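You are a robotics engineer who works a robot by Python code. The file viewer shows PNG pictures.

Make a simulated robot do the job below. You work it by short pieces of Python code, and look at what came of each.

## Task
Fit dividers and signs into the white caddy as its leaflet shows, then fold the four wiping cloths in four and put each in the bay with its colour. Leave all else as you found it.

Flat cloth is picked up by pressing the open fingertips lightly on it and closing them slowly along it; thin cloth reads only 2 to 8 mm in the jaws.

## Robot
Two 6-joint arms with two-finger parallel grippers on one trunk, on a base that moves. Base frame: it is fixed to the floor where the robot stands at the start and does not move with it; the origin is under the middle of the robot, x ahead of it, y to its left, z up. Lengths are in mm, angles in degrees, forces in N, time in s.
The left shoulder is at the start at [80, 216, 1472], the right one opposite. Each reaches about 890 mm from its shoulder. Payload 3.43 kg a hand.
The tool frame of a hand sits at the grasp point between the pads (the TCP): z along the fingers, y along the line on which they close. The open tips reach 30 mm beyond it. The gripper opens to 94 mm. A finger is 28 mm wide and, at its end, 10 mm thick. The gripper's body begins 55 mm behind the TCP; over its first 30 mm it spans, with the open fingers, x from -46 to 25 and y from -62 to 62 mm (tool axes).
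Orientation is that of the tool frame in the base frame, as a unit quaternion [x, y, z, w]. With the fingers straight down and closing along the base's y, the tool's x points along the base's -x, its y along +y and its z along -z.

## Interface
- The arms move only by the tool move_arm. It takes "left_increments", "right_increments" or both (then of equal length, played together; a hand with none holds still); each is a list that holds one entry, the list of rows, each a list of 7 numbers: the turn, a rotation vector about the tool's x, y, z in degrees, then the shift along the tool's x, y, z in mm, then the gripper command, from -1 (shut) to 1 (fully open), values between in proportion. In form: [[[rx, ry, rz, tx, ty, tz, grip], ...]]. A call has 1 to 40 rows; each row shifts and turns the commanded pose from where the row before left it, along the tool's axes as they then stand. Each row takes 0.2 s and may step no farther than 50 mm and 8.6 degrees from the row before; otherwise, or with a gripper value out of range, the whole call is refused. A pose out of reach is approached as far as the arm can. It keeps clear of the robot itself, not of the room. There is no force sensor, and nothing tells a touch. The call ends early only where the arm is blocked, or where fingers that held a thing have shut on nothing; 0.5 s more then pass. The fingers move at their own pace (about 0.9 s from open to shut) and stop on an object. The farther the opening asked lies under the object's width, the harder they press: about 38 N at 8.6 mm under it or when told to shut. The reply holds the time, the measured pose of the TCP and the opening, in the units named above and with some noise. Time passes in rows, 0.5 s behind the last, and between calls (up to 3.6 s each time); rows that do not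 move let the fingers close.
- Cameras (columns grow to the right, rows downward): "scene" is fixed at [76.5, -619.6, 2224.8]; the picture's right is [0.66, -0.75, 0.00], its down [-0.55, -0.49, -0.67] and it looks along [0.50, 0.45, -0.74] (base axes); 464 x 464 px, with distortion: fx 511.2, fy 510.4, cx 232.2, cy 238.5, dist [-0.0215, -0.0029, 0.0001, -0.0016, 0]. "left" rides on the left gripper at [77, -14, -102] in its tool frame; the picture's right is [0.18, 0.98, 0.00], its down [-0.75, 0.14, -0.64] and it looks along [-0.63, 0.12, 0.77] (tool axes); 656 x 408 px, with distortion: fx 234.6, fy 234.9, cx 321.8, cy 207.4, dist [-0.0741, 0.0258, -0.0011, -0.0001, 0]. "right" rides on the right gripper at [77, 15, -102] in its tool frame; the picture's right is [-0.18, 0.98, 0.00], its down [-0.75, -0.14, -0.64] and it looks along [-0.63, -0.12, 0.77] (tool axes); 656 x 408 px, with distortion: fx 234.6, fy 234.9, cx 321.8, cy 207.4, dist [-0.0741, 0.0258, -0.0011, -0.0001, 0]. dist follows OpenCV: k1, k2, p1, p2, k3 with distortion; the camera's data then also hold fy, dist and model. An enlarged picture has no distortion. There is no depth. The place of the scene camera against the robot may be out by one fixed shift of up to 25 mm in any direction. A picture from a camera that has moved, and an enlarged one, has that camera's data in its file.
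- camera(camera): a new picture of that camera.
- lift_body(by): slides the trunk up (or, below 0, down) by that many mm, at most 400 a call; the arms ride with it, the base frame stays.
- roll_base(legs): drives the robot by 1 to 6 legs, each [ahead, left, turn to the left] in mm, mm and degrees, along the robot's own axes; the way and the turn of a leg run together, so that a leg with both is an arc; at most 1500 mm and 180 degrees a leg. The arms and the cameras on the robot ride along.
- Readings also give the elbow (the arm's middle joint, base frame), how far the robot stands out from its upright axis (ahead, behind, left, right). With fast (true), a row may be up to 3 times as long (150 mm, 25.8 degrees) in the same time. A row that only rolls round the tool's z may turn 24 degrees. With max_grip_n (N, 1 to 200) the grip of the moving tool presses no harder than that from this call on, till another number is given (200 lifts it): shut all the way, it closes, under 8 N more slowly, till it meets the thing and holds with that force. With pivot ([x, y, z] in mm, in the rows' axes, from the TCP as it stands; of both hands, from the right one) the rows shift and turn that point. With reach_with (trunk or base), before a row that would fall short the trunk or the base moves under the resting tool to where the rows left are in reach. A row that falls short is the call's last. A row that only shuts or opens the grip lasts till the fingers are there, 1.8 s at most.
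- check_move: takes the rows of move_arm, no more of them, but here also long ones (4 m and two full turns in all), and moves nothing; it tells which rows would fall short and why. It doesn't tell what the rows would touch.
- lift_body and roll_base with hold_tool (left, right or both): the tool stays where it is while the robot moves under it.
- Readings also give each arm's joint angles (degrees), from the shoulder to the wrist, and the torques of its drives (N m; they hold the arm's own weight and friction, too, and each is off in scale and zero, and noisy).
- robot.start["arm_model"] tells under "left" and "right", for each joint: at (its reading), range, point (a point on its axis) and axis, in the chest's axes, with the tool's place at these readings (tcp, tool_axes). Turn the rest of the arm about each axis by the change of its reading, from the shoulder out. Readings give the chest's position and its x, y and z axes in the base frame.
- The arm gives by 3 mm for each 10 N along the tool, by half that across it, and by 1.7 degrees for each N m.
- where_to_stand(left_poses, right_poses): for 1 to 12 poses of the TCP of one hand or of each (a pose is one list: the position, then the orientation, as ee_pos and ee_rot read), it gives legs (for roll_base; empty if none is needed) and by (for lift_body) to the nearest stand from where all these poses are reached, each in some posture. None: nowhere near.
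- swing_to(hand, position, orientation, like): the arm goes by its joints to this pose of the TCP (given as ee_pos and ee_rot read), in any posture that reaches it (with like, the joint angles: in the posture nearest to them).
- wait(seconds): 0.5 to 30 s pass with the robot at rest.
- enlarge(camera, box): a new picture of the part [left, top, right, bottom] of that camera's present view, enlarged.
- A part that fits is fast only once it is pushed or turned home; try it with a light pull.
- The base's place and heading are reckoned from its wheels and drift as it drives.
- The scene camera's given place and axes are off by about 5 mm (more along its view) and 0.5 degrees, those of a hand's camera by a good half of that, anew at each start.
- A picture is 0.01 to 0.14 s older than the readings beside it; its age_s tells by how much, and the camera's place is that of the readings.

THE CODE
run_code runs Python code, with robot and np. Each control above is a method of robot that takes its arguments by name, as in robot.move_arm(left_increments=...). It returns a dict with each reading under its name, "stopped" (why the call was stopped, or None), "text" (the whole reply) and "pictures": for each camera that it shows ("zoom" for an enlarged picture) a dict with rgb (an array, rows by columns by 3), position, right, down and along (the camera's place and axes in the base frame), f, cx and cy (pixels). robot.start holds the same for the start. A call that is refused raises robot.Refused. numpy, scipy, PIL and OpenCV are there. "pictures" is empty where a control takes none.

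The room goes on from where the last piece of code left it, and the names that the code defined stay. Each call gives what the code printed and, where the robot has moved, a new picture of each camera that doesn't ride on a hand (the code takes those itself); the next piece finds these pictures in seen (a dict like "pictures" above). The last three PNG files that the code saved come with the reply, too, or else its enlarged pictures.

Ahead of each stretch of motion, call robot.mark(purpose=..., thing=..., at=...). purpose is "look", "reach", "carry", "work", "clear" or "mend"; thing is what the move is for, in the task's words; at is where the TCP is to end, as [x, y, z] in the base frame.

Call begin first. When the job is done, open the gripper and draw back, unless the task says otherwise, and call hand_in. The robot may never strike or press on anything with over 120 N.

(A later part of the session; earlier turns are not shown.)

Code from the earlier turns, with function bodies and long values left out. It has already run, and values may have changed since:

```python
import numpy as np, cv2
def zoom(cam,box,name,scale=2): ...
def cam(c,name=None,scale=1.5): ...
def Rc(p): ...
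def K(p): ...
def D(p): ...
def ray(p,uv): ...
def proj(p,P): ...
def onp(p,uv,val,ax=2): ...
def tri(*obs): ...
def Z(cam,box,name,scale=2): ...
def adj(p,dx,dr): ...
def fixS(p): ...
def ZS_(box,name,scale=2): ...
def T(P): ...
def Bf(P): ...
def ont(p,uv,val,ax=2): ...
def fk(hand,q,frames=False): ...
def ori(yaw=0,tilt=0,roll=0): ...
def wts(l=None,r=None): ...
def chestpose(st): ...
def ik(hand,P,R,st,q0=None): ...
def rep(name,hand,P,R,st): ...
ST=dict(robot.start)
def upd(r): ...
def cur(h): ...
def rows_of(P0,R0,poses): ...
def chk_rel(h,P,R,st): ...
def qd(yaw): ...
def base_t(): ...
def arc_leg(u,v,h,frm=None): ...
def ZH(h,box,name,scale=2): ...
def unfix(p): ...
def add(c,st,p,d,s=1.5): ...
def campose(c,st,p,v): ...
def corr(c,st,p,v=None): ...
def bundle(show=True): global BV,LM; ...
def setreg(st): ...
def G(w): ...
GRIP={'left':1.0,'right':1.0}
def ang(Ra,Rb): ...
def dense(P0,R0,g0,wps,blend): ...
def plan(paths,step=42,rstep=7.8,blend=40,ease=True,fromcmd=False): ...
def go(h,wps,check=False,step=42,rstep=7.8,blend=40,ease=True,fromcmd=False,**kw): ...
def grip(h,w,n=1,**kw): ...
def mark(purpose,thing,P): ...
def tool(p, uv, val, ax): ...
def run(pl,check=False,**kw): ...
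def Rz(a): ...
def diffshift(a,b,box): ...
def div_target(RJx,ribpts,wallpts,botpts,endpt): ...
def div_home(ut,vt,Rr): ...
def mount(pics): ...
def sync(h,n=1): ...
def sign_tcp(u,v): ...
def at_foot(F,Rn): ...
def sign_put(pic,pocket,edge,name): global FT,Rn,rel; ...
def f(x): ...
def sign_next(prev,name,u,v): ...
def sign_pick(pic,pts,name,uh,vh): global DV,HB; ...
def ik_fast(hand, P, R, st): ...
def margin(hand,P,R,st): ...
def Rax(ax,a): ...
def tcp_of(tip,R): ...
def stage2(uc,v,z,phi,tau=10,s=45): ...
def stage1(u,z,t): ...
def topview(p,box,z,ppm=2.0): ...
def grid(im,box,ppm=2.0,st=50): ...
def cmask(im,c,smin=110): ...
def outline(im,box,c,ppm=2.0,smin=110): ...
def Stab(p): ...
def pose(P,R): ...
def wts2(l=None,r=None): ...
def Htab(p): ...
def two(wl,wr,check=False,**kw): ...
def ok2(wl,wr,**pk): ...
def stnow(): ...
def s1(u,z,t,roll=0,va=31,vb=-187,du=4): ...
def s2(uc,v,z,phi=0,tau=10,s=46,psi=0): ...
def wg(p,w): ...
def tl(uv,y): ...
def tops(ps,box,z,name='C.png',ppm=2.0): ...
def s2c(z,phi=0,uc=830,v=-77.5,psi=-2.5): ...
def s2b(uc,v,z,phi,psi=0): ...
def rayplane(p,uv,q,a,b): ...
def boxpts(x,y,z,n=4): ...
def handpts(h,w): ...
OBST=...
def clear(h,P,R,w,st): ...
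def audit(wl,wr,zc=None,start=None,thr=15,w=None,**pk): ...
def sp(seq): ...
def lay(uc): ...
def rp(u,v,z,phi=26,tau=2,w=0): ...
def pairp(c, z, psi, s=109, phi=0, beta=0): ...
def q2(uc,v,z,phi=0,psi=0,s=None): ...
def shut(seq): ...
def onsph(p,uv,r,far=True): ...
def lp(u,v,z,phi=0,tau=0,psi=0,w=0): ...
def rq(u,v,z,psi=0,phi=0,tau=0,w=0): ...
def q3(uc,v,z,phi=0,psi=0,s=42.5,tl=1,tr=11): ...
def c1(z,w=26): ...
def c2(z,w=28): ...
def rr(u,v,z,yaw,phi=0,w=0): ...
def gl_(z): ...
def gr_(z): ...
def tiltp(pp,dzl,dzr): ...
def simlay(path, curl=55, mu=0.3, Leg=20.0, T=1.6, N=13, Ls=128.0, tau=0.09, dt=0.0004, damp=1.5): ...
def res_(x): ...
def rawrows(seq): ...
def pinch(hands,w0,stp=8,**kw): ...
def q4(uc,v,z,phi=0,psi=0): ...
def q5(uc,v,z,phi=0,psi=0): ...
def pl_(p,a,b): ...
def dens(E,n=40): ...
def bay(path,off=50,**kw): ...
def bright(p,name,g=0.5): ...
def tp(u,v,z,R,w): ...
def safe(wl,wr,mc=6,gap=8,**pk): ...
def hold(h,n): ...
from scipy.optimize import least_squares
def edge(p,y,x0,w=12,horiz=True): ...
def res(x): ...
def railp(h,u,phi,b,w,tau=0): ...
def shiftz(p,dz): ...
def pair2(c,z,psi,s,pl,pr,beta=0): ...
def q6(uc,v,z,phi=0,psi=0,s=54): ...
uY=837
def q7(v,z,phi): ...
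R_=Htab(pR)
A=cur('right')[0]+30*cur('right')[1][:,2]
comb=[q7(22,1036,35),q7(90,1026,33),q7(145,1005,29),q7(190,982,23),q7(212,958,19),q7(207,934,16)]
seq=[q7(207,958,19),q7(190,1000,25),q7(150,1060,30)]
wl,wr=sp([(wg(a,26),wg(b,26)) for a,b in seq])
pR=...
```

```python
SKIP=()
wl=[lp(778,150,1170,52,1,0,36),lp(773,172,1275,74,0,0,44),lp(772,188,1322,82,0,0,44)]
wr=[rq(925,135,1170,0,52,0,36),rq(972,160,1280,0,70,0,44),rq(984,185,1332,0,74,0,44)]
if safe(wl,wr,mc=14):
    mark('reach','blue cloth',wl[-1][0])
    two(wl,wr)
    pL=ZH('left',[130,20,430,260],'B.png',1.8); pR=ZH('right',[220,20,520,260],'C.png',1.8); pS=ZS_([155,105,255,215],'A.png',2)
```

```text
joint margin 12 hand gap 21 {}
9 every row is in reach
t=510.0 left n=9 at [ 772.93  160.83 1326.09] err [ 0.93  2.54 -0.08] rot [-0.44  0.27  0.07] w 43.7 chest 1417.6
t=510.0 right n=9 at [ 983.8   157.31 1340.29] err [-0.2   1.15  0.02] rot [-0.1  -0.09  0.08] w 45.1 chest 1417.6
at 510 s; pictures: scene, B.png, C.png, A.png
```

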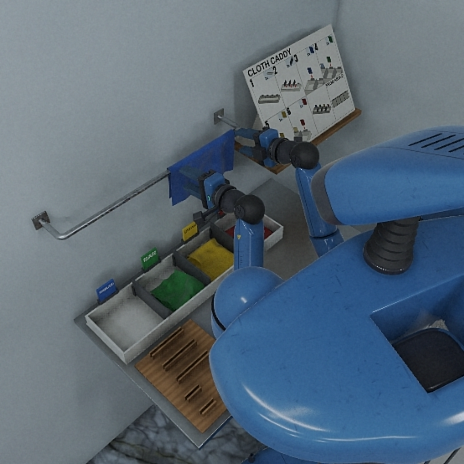

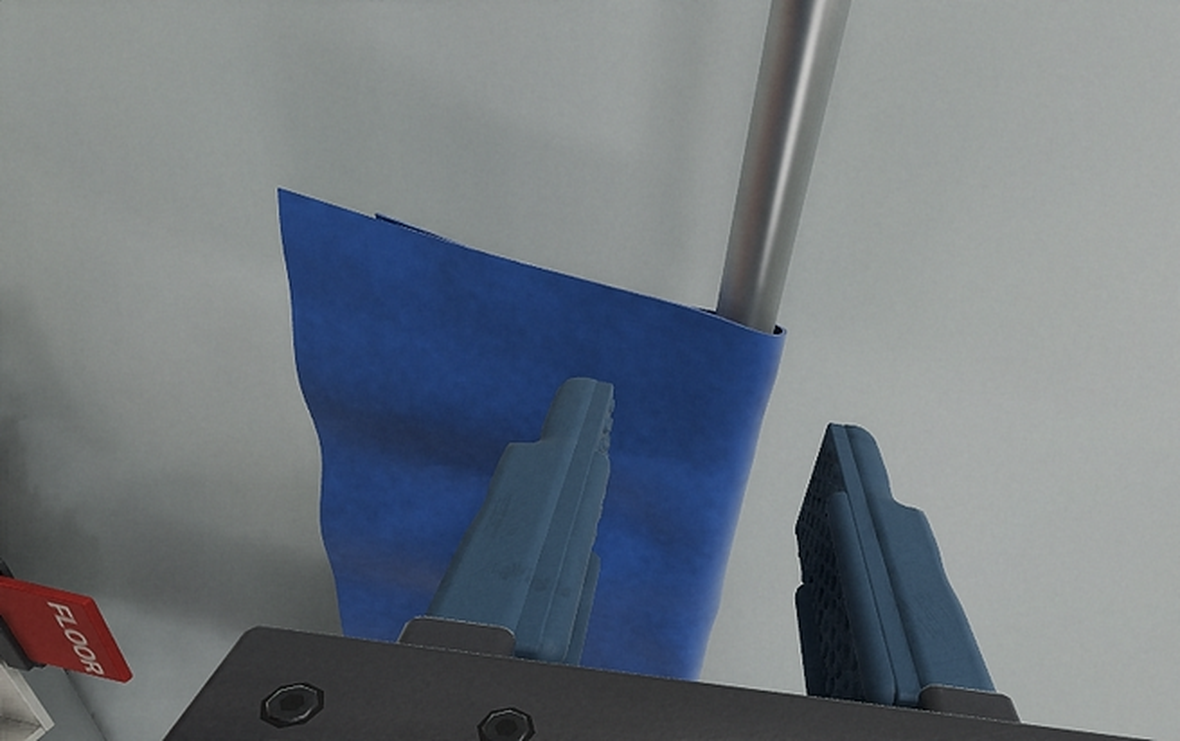

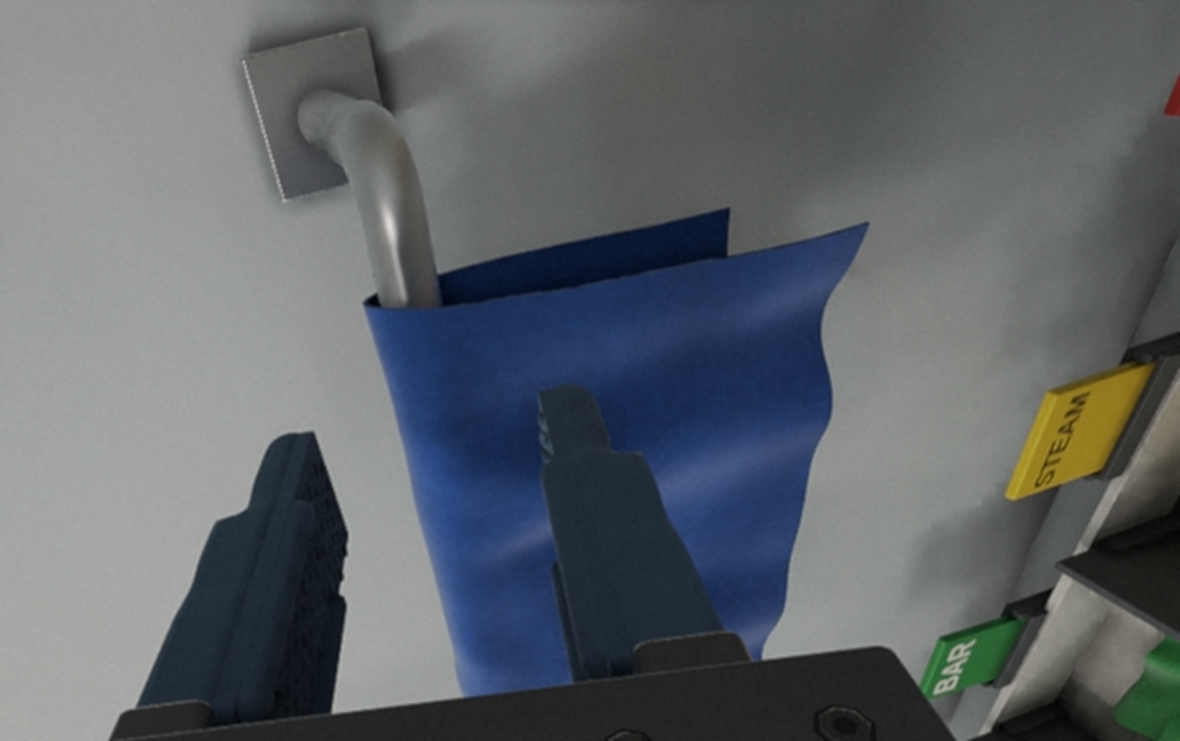

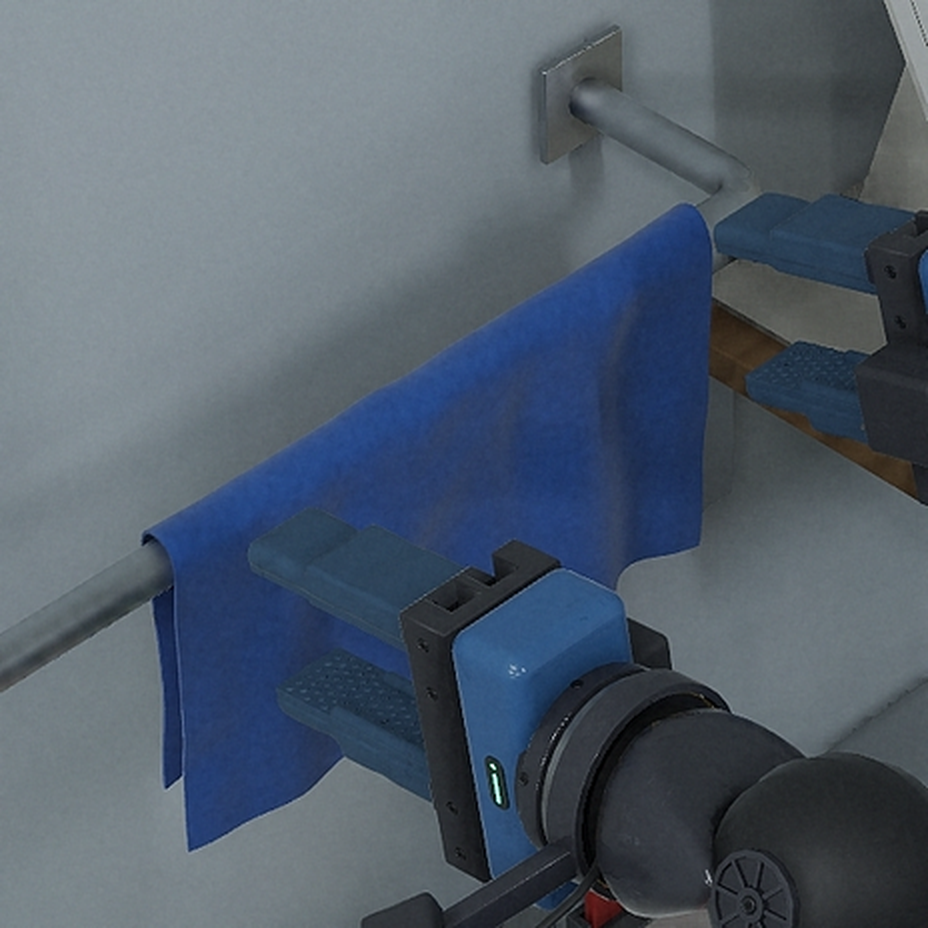

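```python
S_=corr('S',0,pS); L_=Htab(pL); R_=Htab(pR)
print('FL',tri((L_,(279,188)),(S_,(190,851))),'BL',tri((L_,(377,214)),(S_,(165,788))))
print('FR',tri((R_,(868,222)),(S_,(699,546))),'top L',tri((L_,(786,331)),(S_,(143,536))),'top R',tri((R_,(364,301)),(S_,(690,204))))
print('BR',[onp(R_,(729,208),v,1).round(1) for v in (240,246,252)])
oL0=[(L_,edge(pL,y,x,8)) for y,x in((60,762),(280,724),(60,840),(280,786))]
obs=oL0; s=least_squares(lambda x:res([x[0],x[1],7.8,0,0]),[238,1319]); print(s.x.round(1),s.fun.round(1))
oR0=[(R_,edge(pR,y,x,8)) for y,x in((260,371),(285,376),(260,434),(285,438))]
obs=oR0; s=least_squares(lambda x:res([238.5,x[0],x[1],0,0]),[1319,7.8]); print(s.x.round(1),s.fun.round(1))
```

```text
FL (array([ 749.2,  227.4, 1204.4]), [0.0, 0.0]) BL (array([ 755.4,  245.2, 1217.9]), [0.0, 0.0])
FR (array([ 993.7,  223.3, 1193.7]), [1.2, 1.2]) top L (array([ 757.7,  241.3, 1330.1]), [1.1, 1.1]) top R (array([1005.5,  237.8, 1331.2]), [0.5, 0.5])
BR [array([1002.5,  240. , 1226.7]), array([1000.6,  246. , 1222.5]), array([ 998.7,  252. , 1218.3])]
[ 238.3 1319.4] [-0.  0.  0. -0.  0.  0.]
[1319.7    7.9] [-0.  0.  0. -0.  0.  0.]
at 510 s; pictures: none, as the robot has not moved
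```

```python
RC=np.array([238.4,1319.5]); SKIP=('rail','bcloth')
wl=[railp('left',776,68,-26,44),railp('left',776,66,9,44)]; wr=[railp('right',987,98,-26,44),railp('right',987,102,9,44)]
if safe(wl,wr,step=20,blend=15):
    two(wl,wr,step=20,blend=15)
    pL=ZH('left',[230,100,430,225],'B.png',1.6); pR=ZH('right',[220,100,420,225],'C.png',1.6); pS=ZS_([160,80,300,220],'A.png',2)
```

```text
joint margin 23 hand gap 113 {('right', 'bcloth'): (-17, 1.5), ('left', 'bcloth'): (-17, 1.9), ('left', 'rail'): (11, 2.0), ('right', 'rail'): (12, 1.9), ('right', 'leaflet'): (-4, 2.0)}
6 every row is in reach
NOT SAFE
at 510 s; pictures: scene
```

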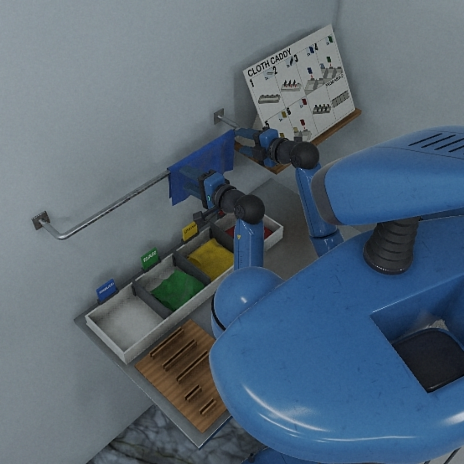

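```python
pS=ZS_([215,15,375,175],'A.png',2); S_=corr('S',0,pS)
def sc(x,y): return ((x-215+.5)*5.8-.5,(y-15+.5)*5.8-.5)
print('BL',onp(S_,sc(276.5,163.5),1200).round())
print({k:v for k,v in LM.items() if 'leaf' in str(k).lower()} if isinstance(LM,dict) else type(LM))
```

```text
BL [1103.  137. 1200.]
{}
at 510 s; pictures: A.png
```

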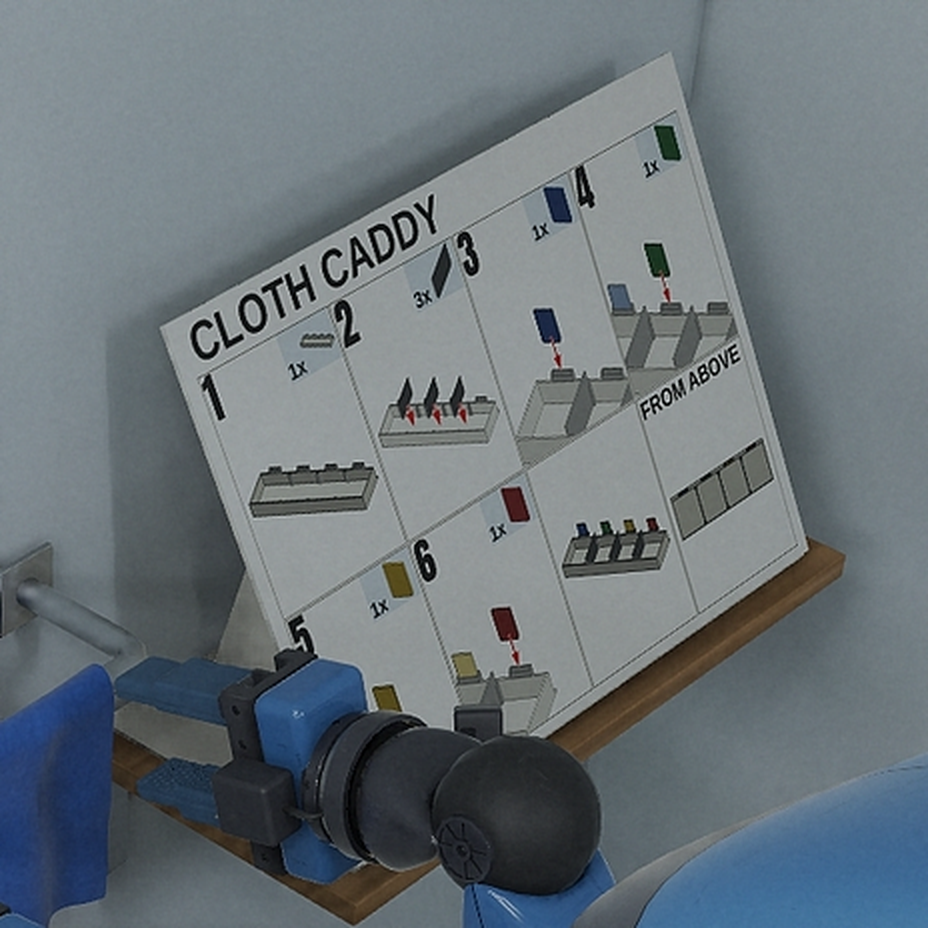

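```python
TLp=onp(S_,(162,327),1103,0); print(TLp.round(),onp(S_,(162,327),1090,0).round())
OBST.pop('leaflet'); k_=(TLp[1]-137)/(TLp[2]-1200)
for i,z0 in enumerate(range(1199,1500,40)): OBST['leaf%d'%i]=(1093,1440,130+k_*(z0-1200),330,z0,z0+40)
if safe(wl,wr,mc=12,step=20,blend=15):
    two(wl,wr,step=20,blend=15)
    pL=ZH('left',[230,100,430,225],'B.png',1.6); pR=ZH('right',[220,100,420,225],'C.png',1.6); pS=ZS_([160,80,300,220],'A.png',2)
    L2_=Htab(pL); R2_=Htab(pR)
```

```text
[1103.  287. 1459.] [1090.  275. 1469.]
joint margin 23 hand gap 113 {('right', 'bcloth'): (-17, 1.5), ('left', 'bcloth'): (-17, 1.9), ('left', 'rail'): (11, 2.0), ('right', 'rail'): (12, 1.9)}
6 every row is in reach
t=511.6 left n=6 at [ 775.66  219.26 1328.69] err [-0.34  0.04  0.65] rot [ 0.08 -0.22 -0.  ] w 43.7 chest 1417.6
t=511.6 right n=6 at [ 987.09  218.57 1315.19] err [0.09 0.71 0.06] rot [-0.4   0.15 -0.06] w 45.1 chest 1417.6
at 513 s; pictures: scene, B.png, C.png, A.png
```

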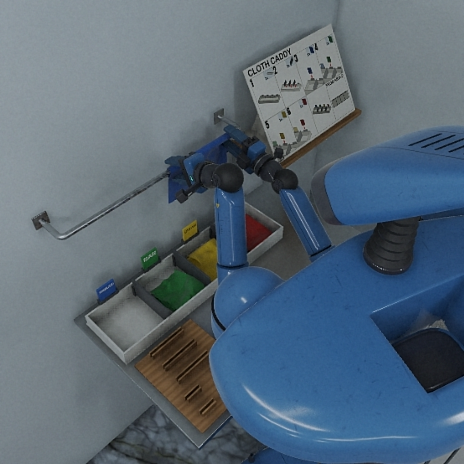

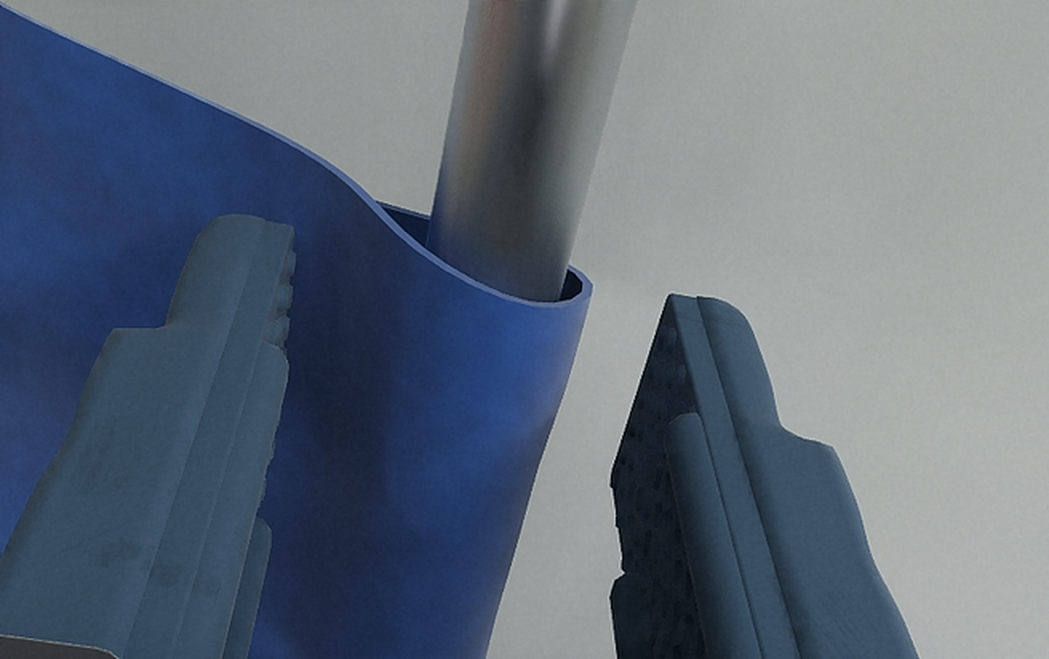

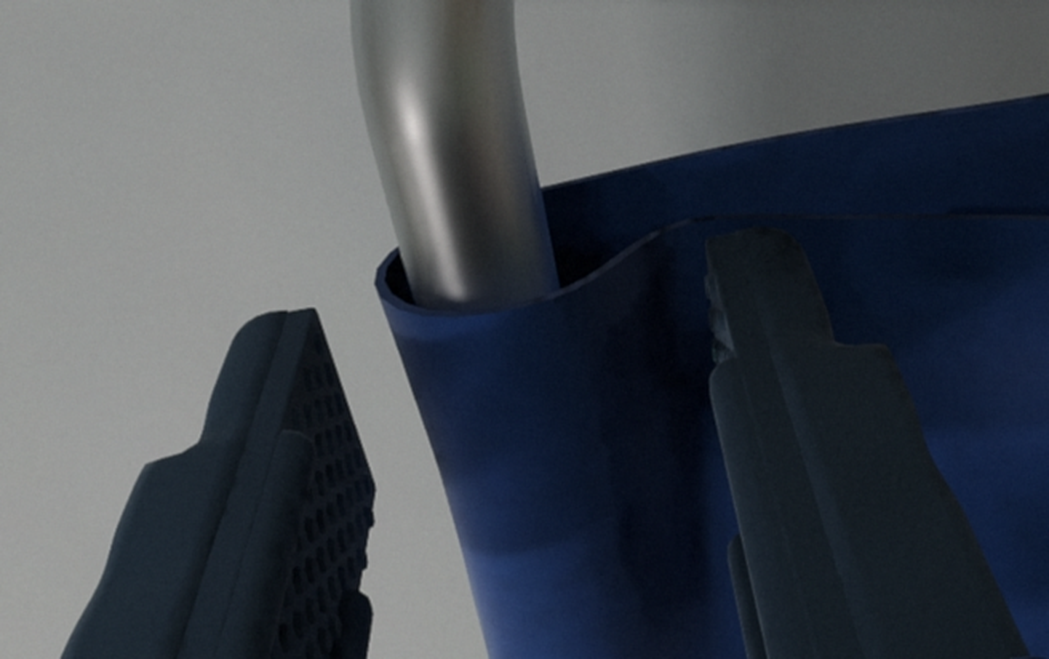

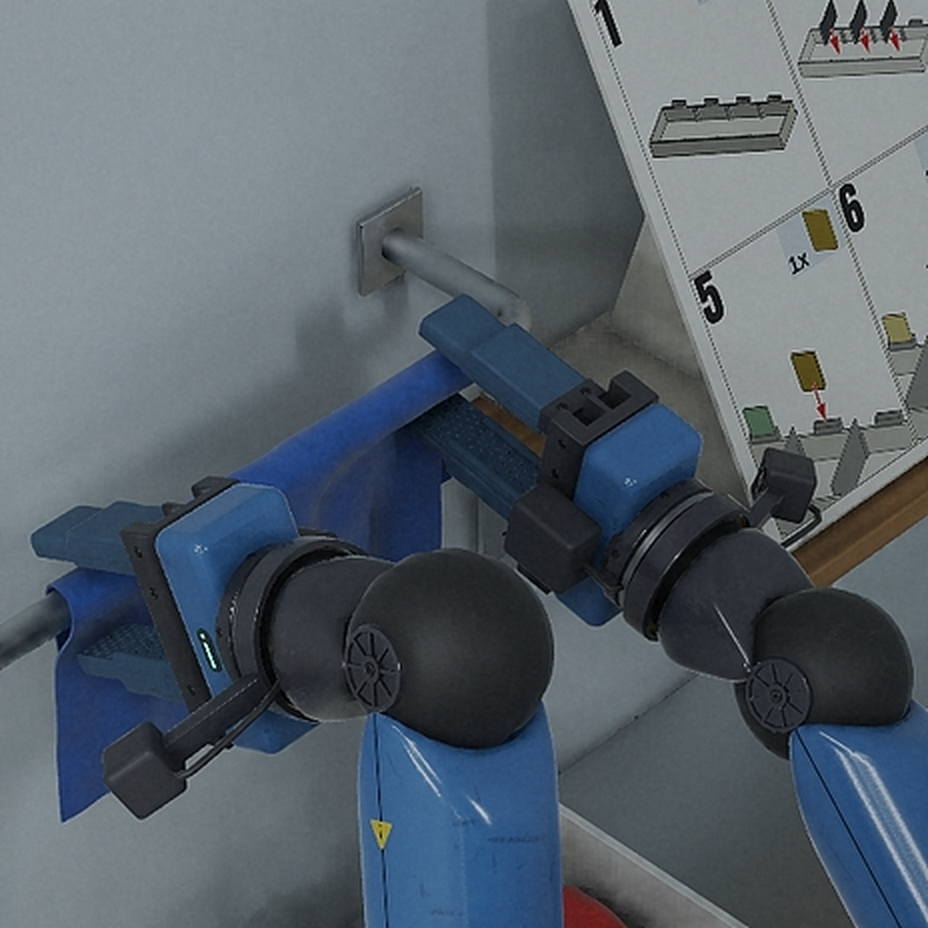

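```python
grip(['left','right'],14)
w_=(ST['left_width'],ST['right_width'])
if min(w_)>14.5:
    mark('work','blue cloth',railp('left',776,66,-10,0)[0])
    rows=[[0,0,0,0,0,-dz,G(w)] for dz,w in((3,14),(4,14),(4,14),(3,14),(2,14),(2,0),(1,0),(0,0))]
    r=upd(robot.move_arm(left_increments=[rows],right_increments=[rows])); GRIP['left']=GRIP['right']=-1.
    print(r['stopped'],ST['clock'],ST['left_width'],ST['right_width'],cur('left')[0],cur('right')[0])
    pL=ZH('left',[230,100,430,225],None,1.6); pR=ZH('right',[220,100,420,225],None,1.6); bright(pL,'B.png',.7); bright(pR,'C.png',.55)
OBST.pop('bcloth'); SKIP=(); sB=105.5
seq=[pair2((878,150),1420,-4,sB,70,88,4),pair2((850,95),1330,-22,sB,62,66,10),pair2((800,15),1175,-56,sB,40,38,24),pair2((765,-45),1090,-78,sB,14,8,25),pairp((730,-82),1040,-91,sB,0,16)]
audit(*shut(seq),zc=1497,start=(shiftz(cur('left'),79),shiftz(cur('right'),79)))
st=(*base_t(),1497); print([(round(margin('left',*a,st)),round(margin('right',*b,st))) for a,b in seq])
```

```text
t=514.2 left w 18.9 [ 775.4  218.8 1329.4] None
t=514.2 right w 18.5 [ 987.2  218.1 1316. ] None
None 516.8 8.9 3.7 [ 775.6  201.6 1336.4] [ 986.8  197.5 1312.6]
joint margin 6 hand gap 19 {}
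[(18, 24), (9, 11), (15, 14), (20, 8), (7, 7)]
at 517 s; pictures: scene, B.png, C.png
```

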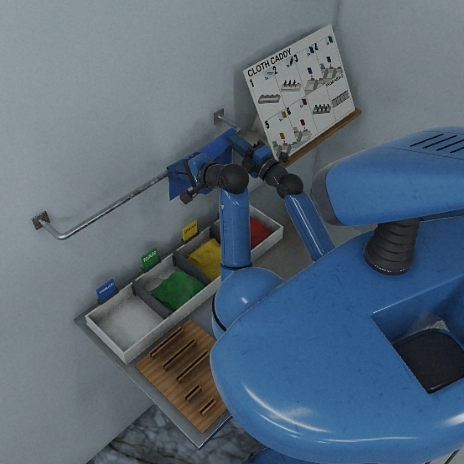

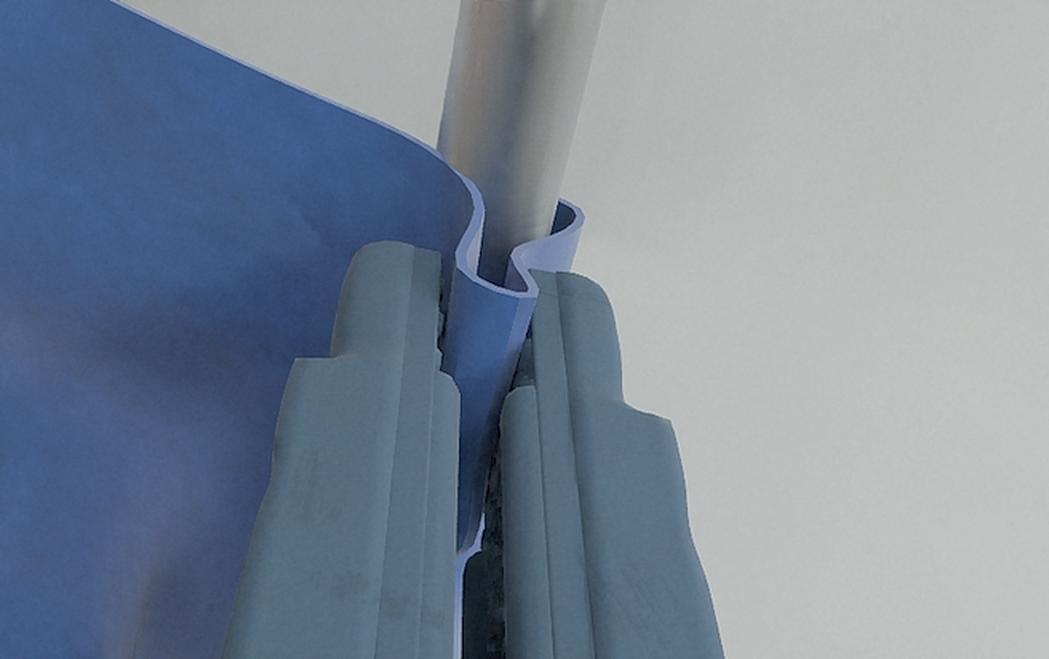

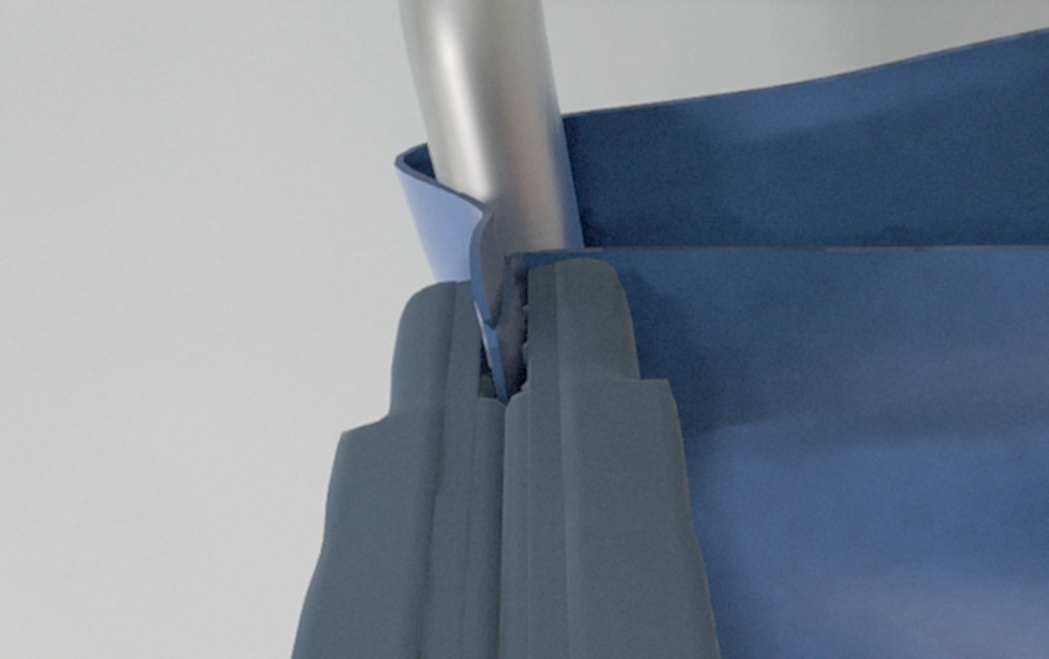

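```python
mark('carry','blue cloth',seq[-1][0][0])
r=upd(robot.lift_body(by=79)); print(r['stopped'],ST['clock'],ST['chest position'],ST['left_width'],ST['right_width'],cur('left')[0],cur('right')[0])
pL=ZH('left',[130,40,450,250],None,1.6); pR=ZH('right',[200,40,520,250],None,1.6); bright(pL,'B.png',.7); bright(pR,'C.png',.55)
print(safe(*shut(seq)))
```

```text
None 518.5 [642.5, -496.4, 1496.2] 8.9 3.0 [ 775.5  202.3 1414. ] [ 986.9  199.4 1389.8]
joint margin 6 hand gap 19 {}
19 every row is in reach
True
at 519 s; pictures: scene, B.png, C.png
```

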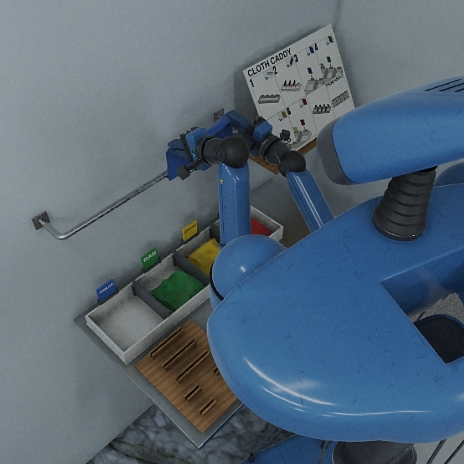

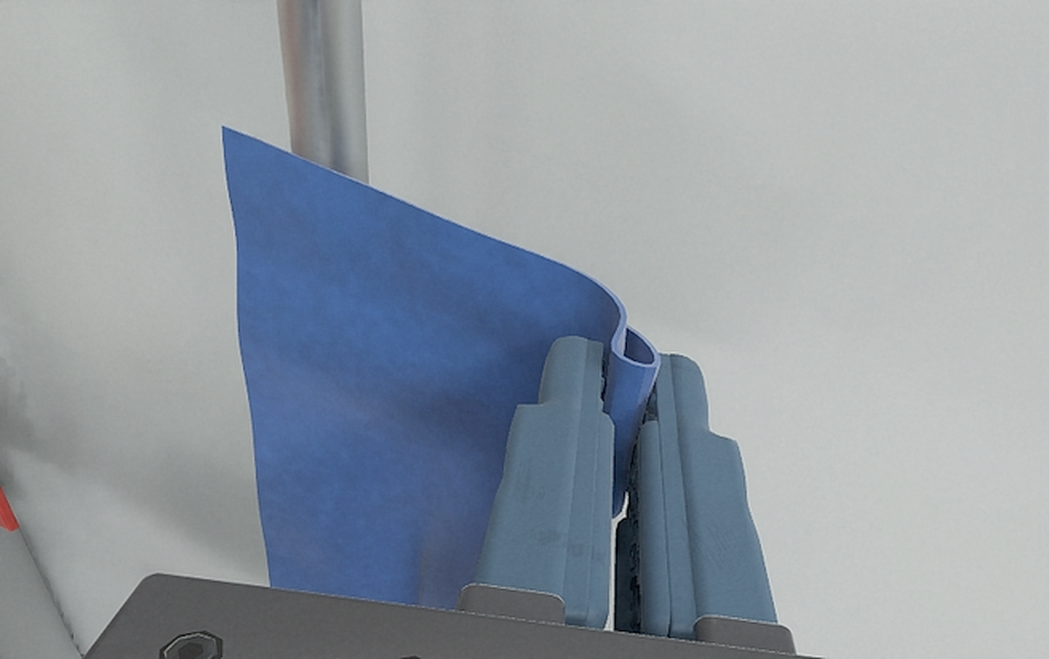

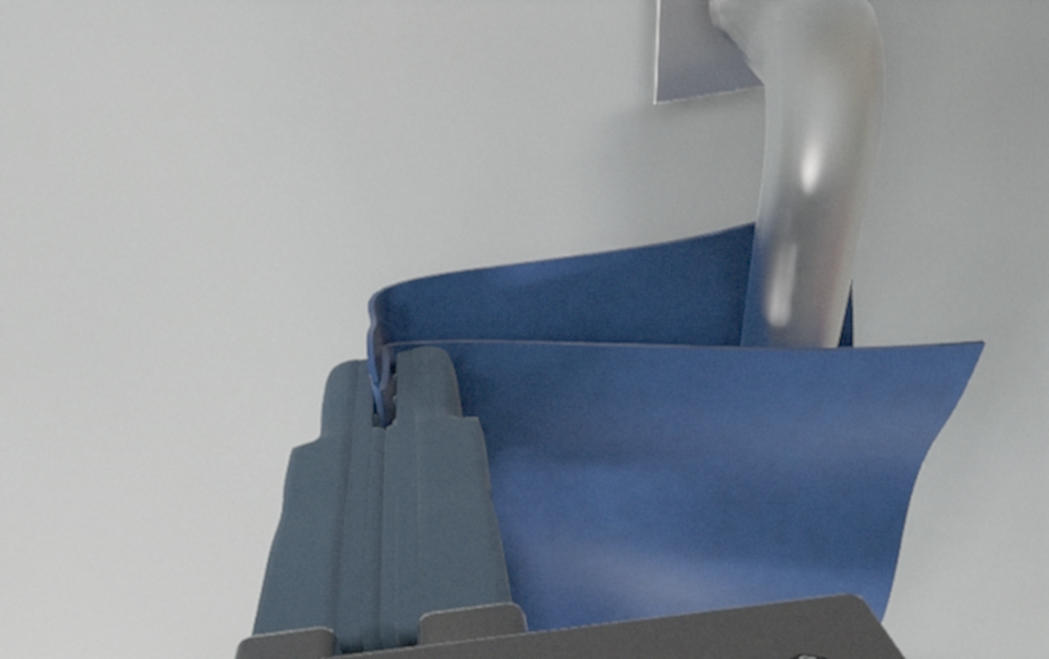

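```python
two(*shut(seq))
pL=ZH('left',[130,20,480,260],None,1.6); pR=ZH('right',[180,20,530,260],None,1.6); bright(pL,'B.png',.7); bright(pR,'C.png',.6)
```

```text
t=523.6 left n=19 at [ 734.04   15.09 1069.19] err [ 2.2  -0.13  0.36] rot [-0.05 -0.18 -0.19] w 8.5 chest 1496.2
t=523.6 right n=19 at [ 730.33 -196.   1067.99] err [ 2.17 -0.25 -0.84] rot [ 0.02 -0.16  0.23] w 3.0 chest 1496.2
at 524 s; pictures: scene, B.png, C.png
```

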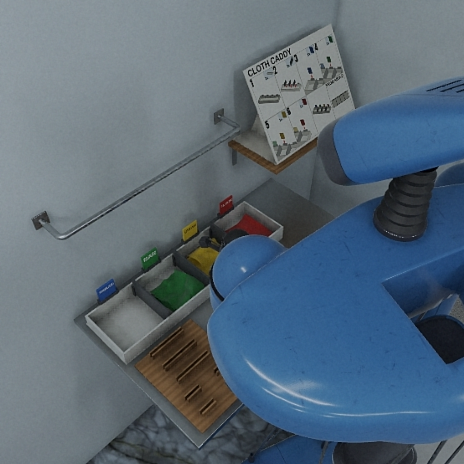

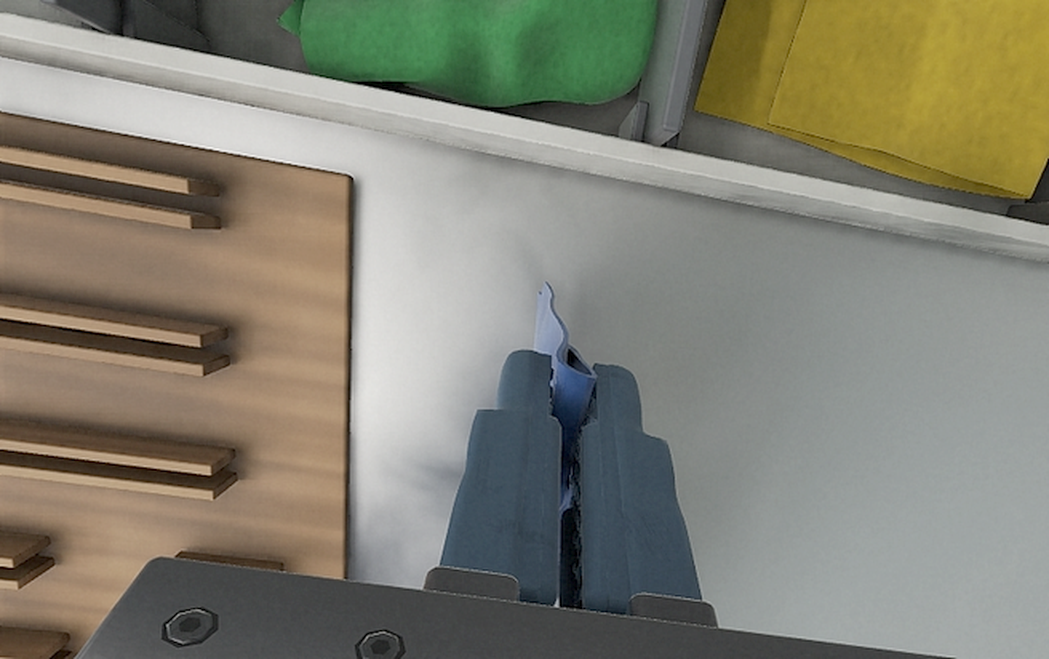

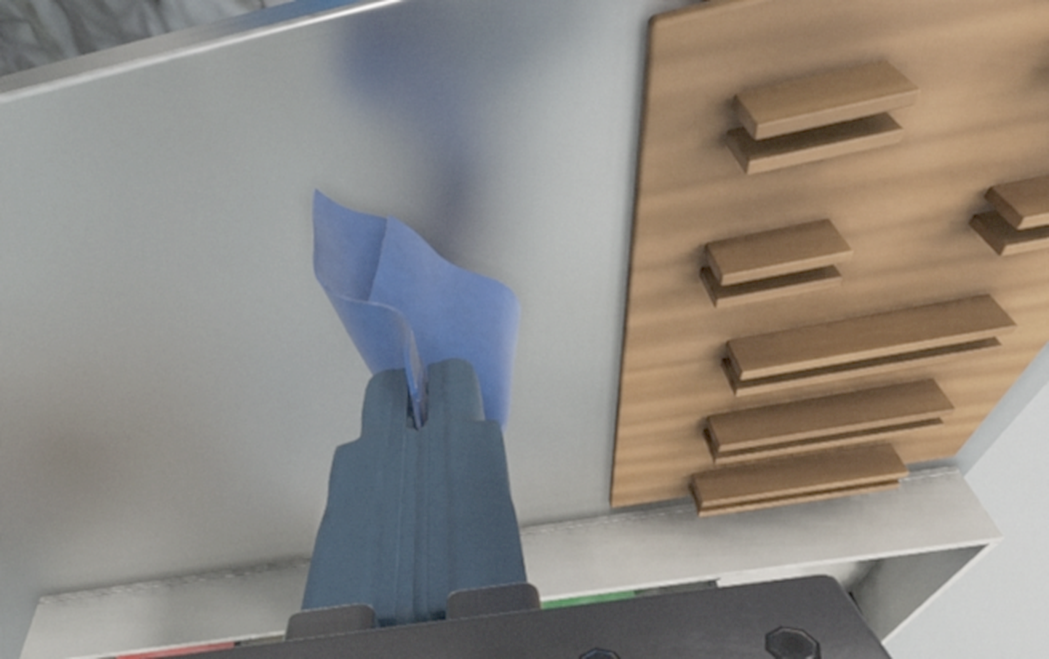

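```python
SKIP=('table',)
sw=[pairp((719,-83),1027,-91,sB,-3,15),pairp((836,-83),968,-91,sB,-10,12),pairp((880,-84),927,-91,sB,-16,9),pairp((890,-84),916,-91,sB,-17,8),pairp((897,-84),911,-91,sB,-18,8)]
r2=audit(*shut(sw),blend=0); rr_=rawrows(sw); t=robot.check_move(**rr_)['text']; print(t)
if 'would fall short' not in t:
    mark('work','blue cloth',sw[-1][0][0])
    r=upd(robot.move_arm(**rr_,fast=True)); print(r['stopped'],ST['clock'],cur('left')[0],cur('right')[0],ST['left_width'],ST['right_width'])
    pL=ZH('left',[100,40,420,260],None,1.8); pR=ZH('right',[250,50,570,270],None,1.8); bright(pL,'B.png',.7); bright(pR,'C.png',.6)
    ims=tops([pL,pR],(760,-230,940,70),902,'A.png',3.0)
```

```text
joint margin -1 hand gap 17 {('left', 'table'): (5, 5.0), ('right', 'table'): (5, 5.0)}
every row is in reach
None 526.0 [907.5  18.  939.8] [ 904.1 -194.4  939.7] 3.3 3.0
at 526 s; pictures: scene, B.png, C.png, A.png
```

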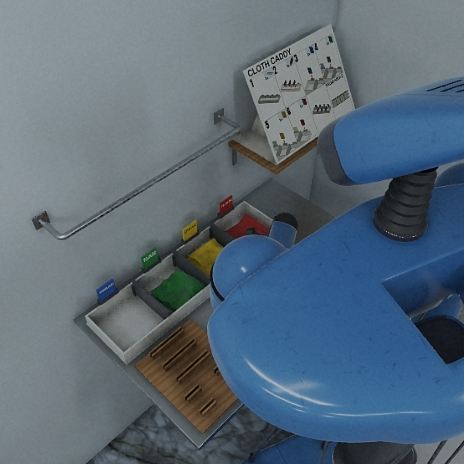

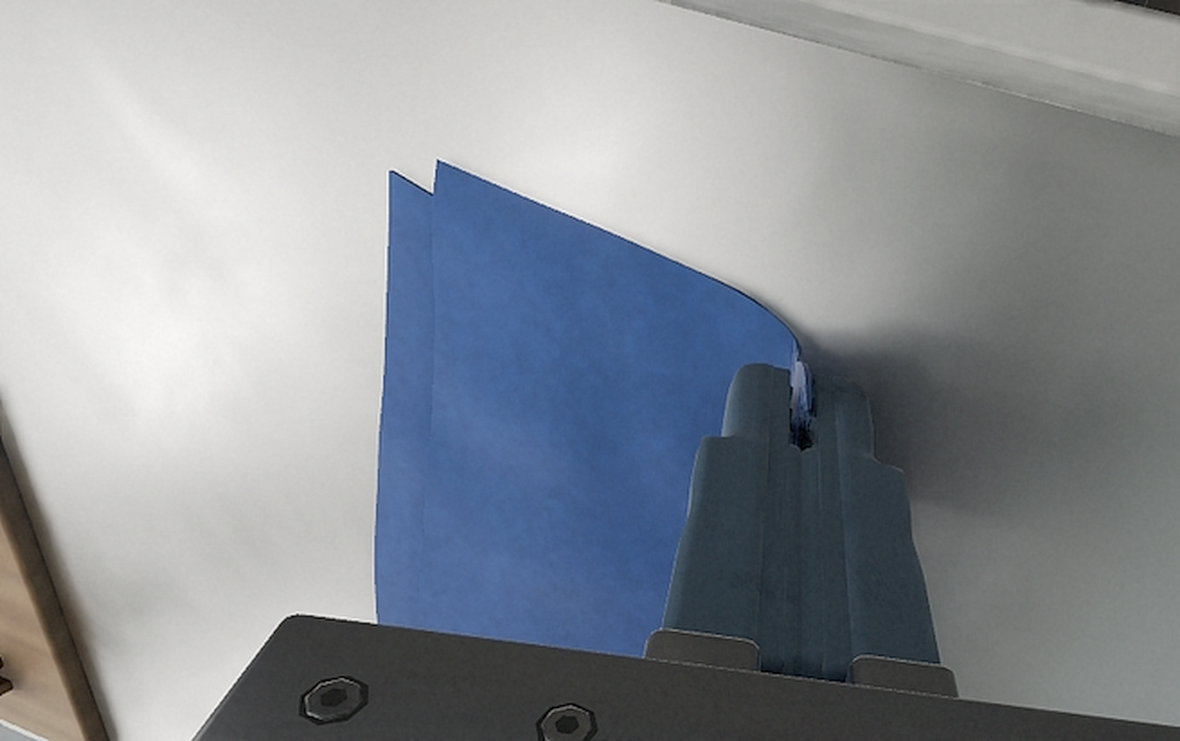

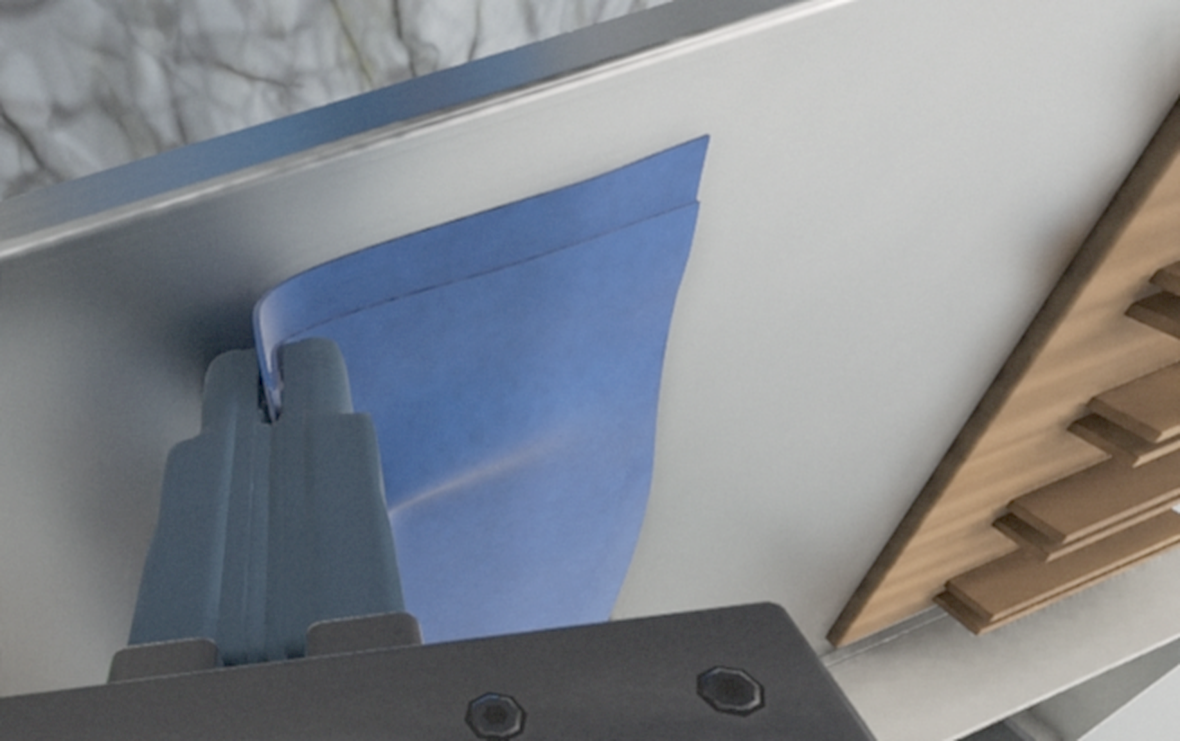

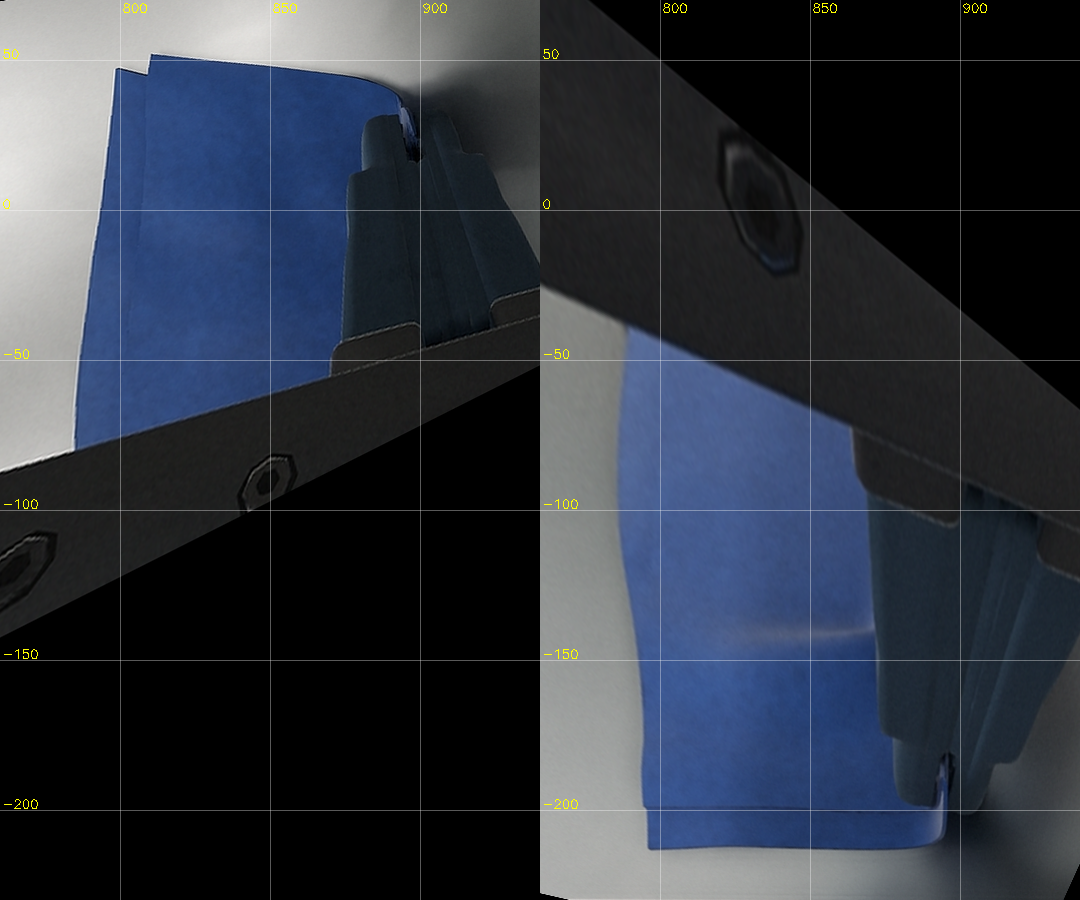

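```python
up=pairp((906,-85),948,-91,sB-3,-14,9); mid=s2(866,-78,990,0,6,90,-50); pre=s2(846,-79,962,0,5,63,-9)
wl=[wg(up[0],28),wg(mid[0],35),wg(pre[0],35)]; wr=[wg(up[1],28),wg(mid[1],35),wg(pre[1],35)]
if safe(wl,wr):
    mark('clear','blue cloth',up[0][0])
    grip(['left','right'],26)
    mark('reach','blue cloth',pre[0][0])
    two(wl,wr)
    pL=ZH('left',[60,40,620,330],None,2); pR=ZH('right',[40,40,600,330],None,2); bright(pR,'C.png',.6)
    tops([pL,pR],(760,-225,950,65),902,'A.png',3.0)
    pZ=ZH('left',[240,110,400,210],None,1.8); bright(pZ,'B.png',.7)
```

```text
joint margin -1 hand gap 50 {('left', 'table'): (6, 0.0), ('right', 'table'): (6, 0.0)}
14 every row is in reach
t=526.8 left w 26.3 [908.   17.4 939.4] None
t=526.8 right w 25.9 [ 904.  -194.2  939.4] None
t=530.1 left n=14 at [780.86 -67.87 992.69] err [-0.33  0.87  0.81] rot [-0.14  0.4  -0.17] w 35.1 chest 1496.2
t=530.1 right n=14 at [911.43 -88.63 991.89] err [0.63 0.63 0.01] rot [ 0.04  0.07 -0.29] w 34.8 chest 1496.2
at 530 s; pictures: scene, C.png, A.png, B.png
```

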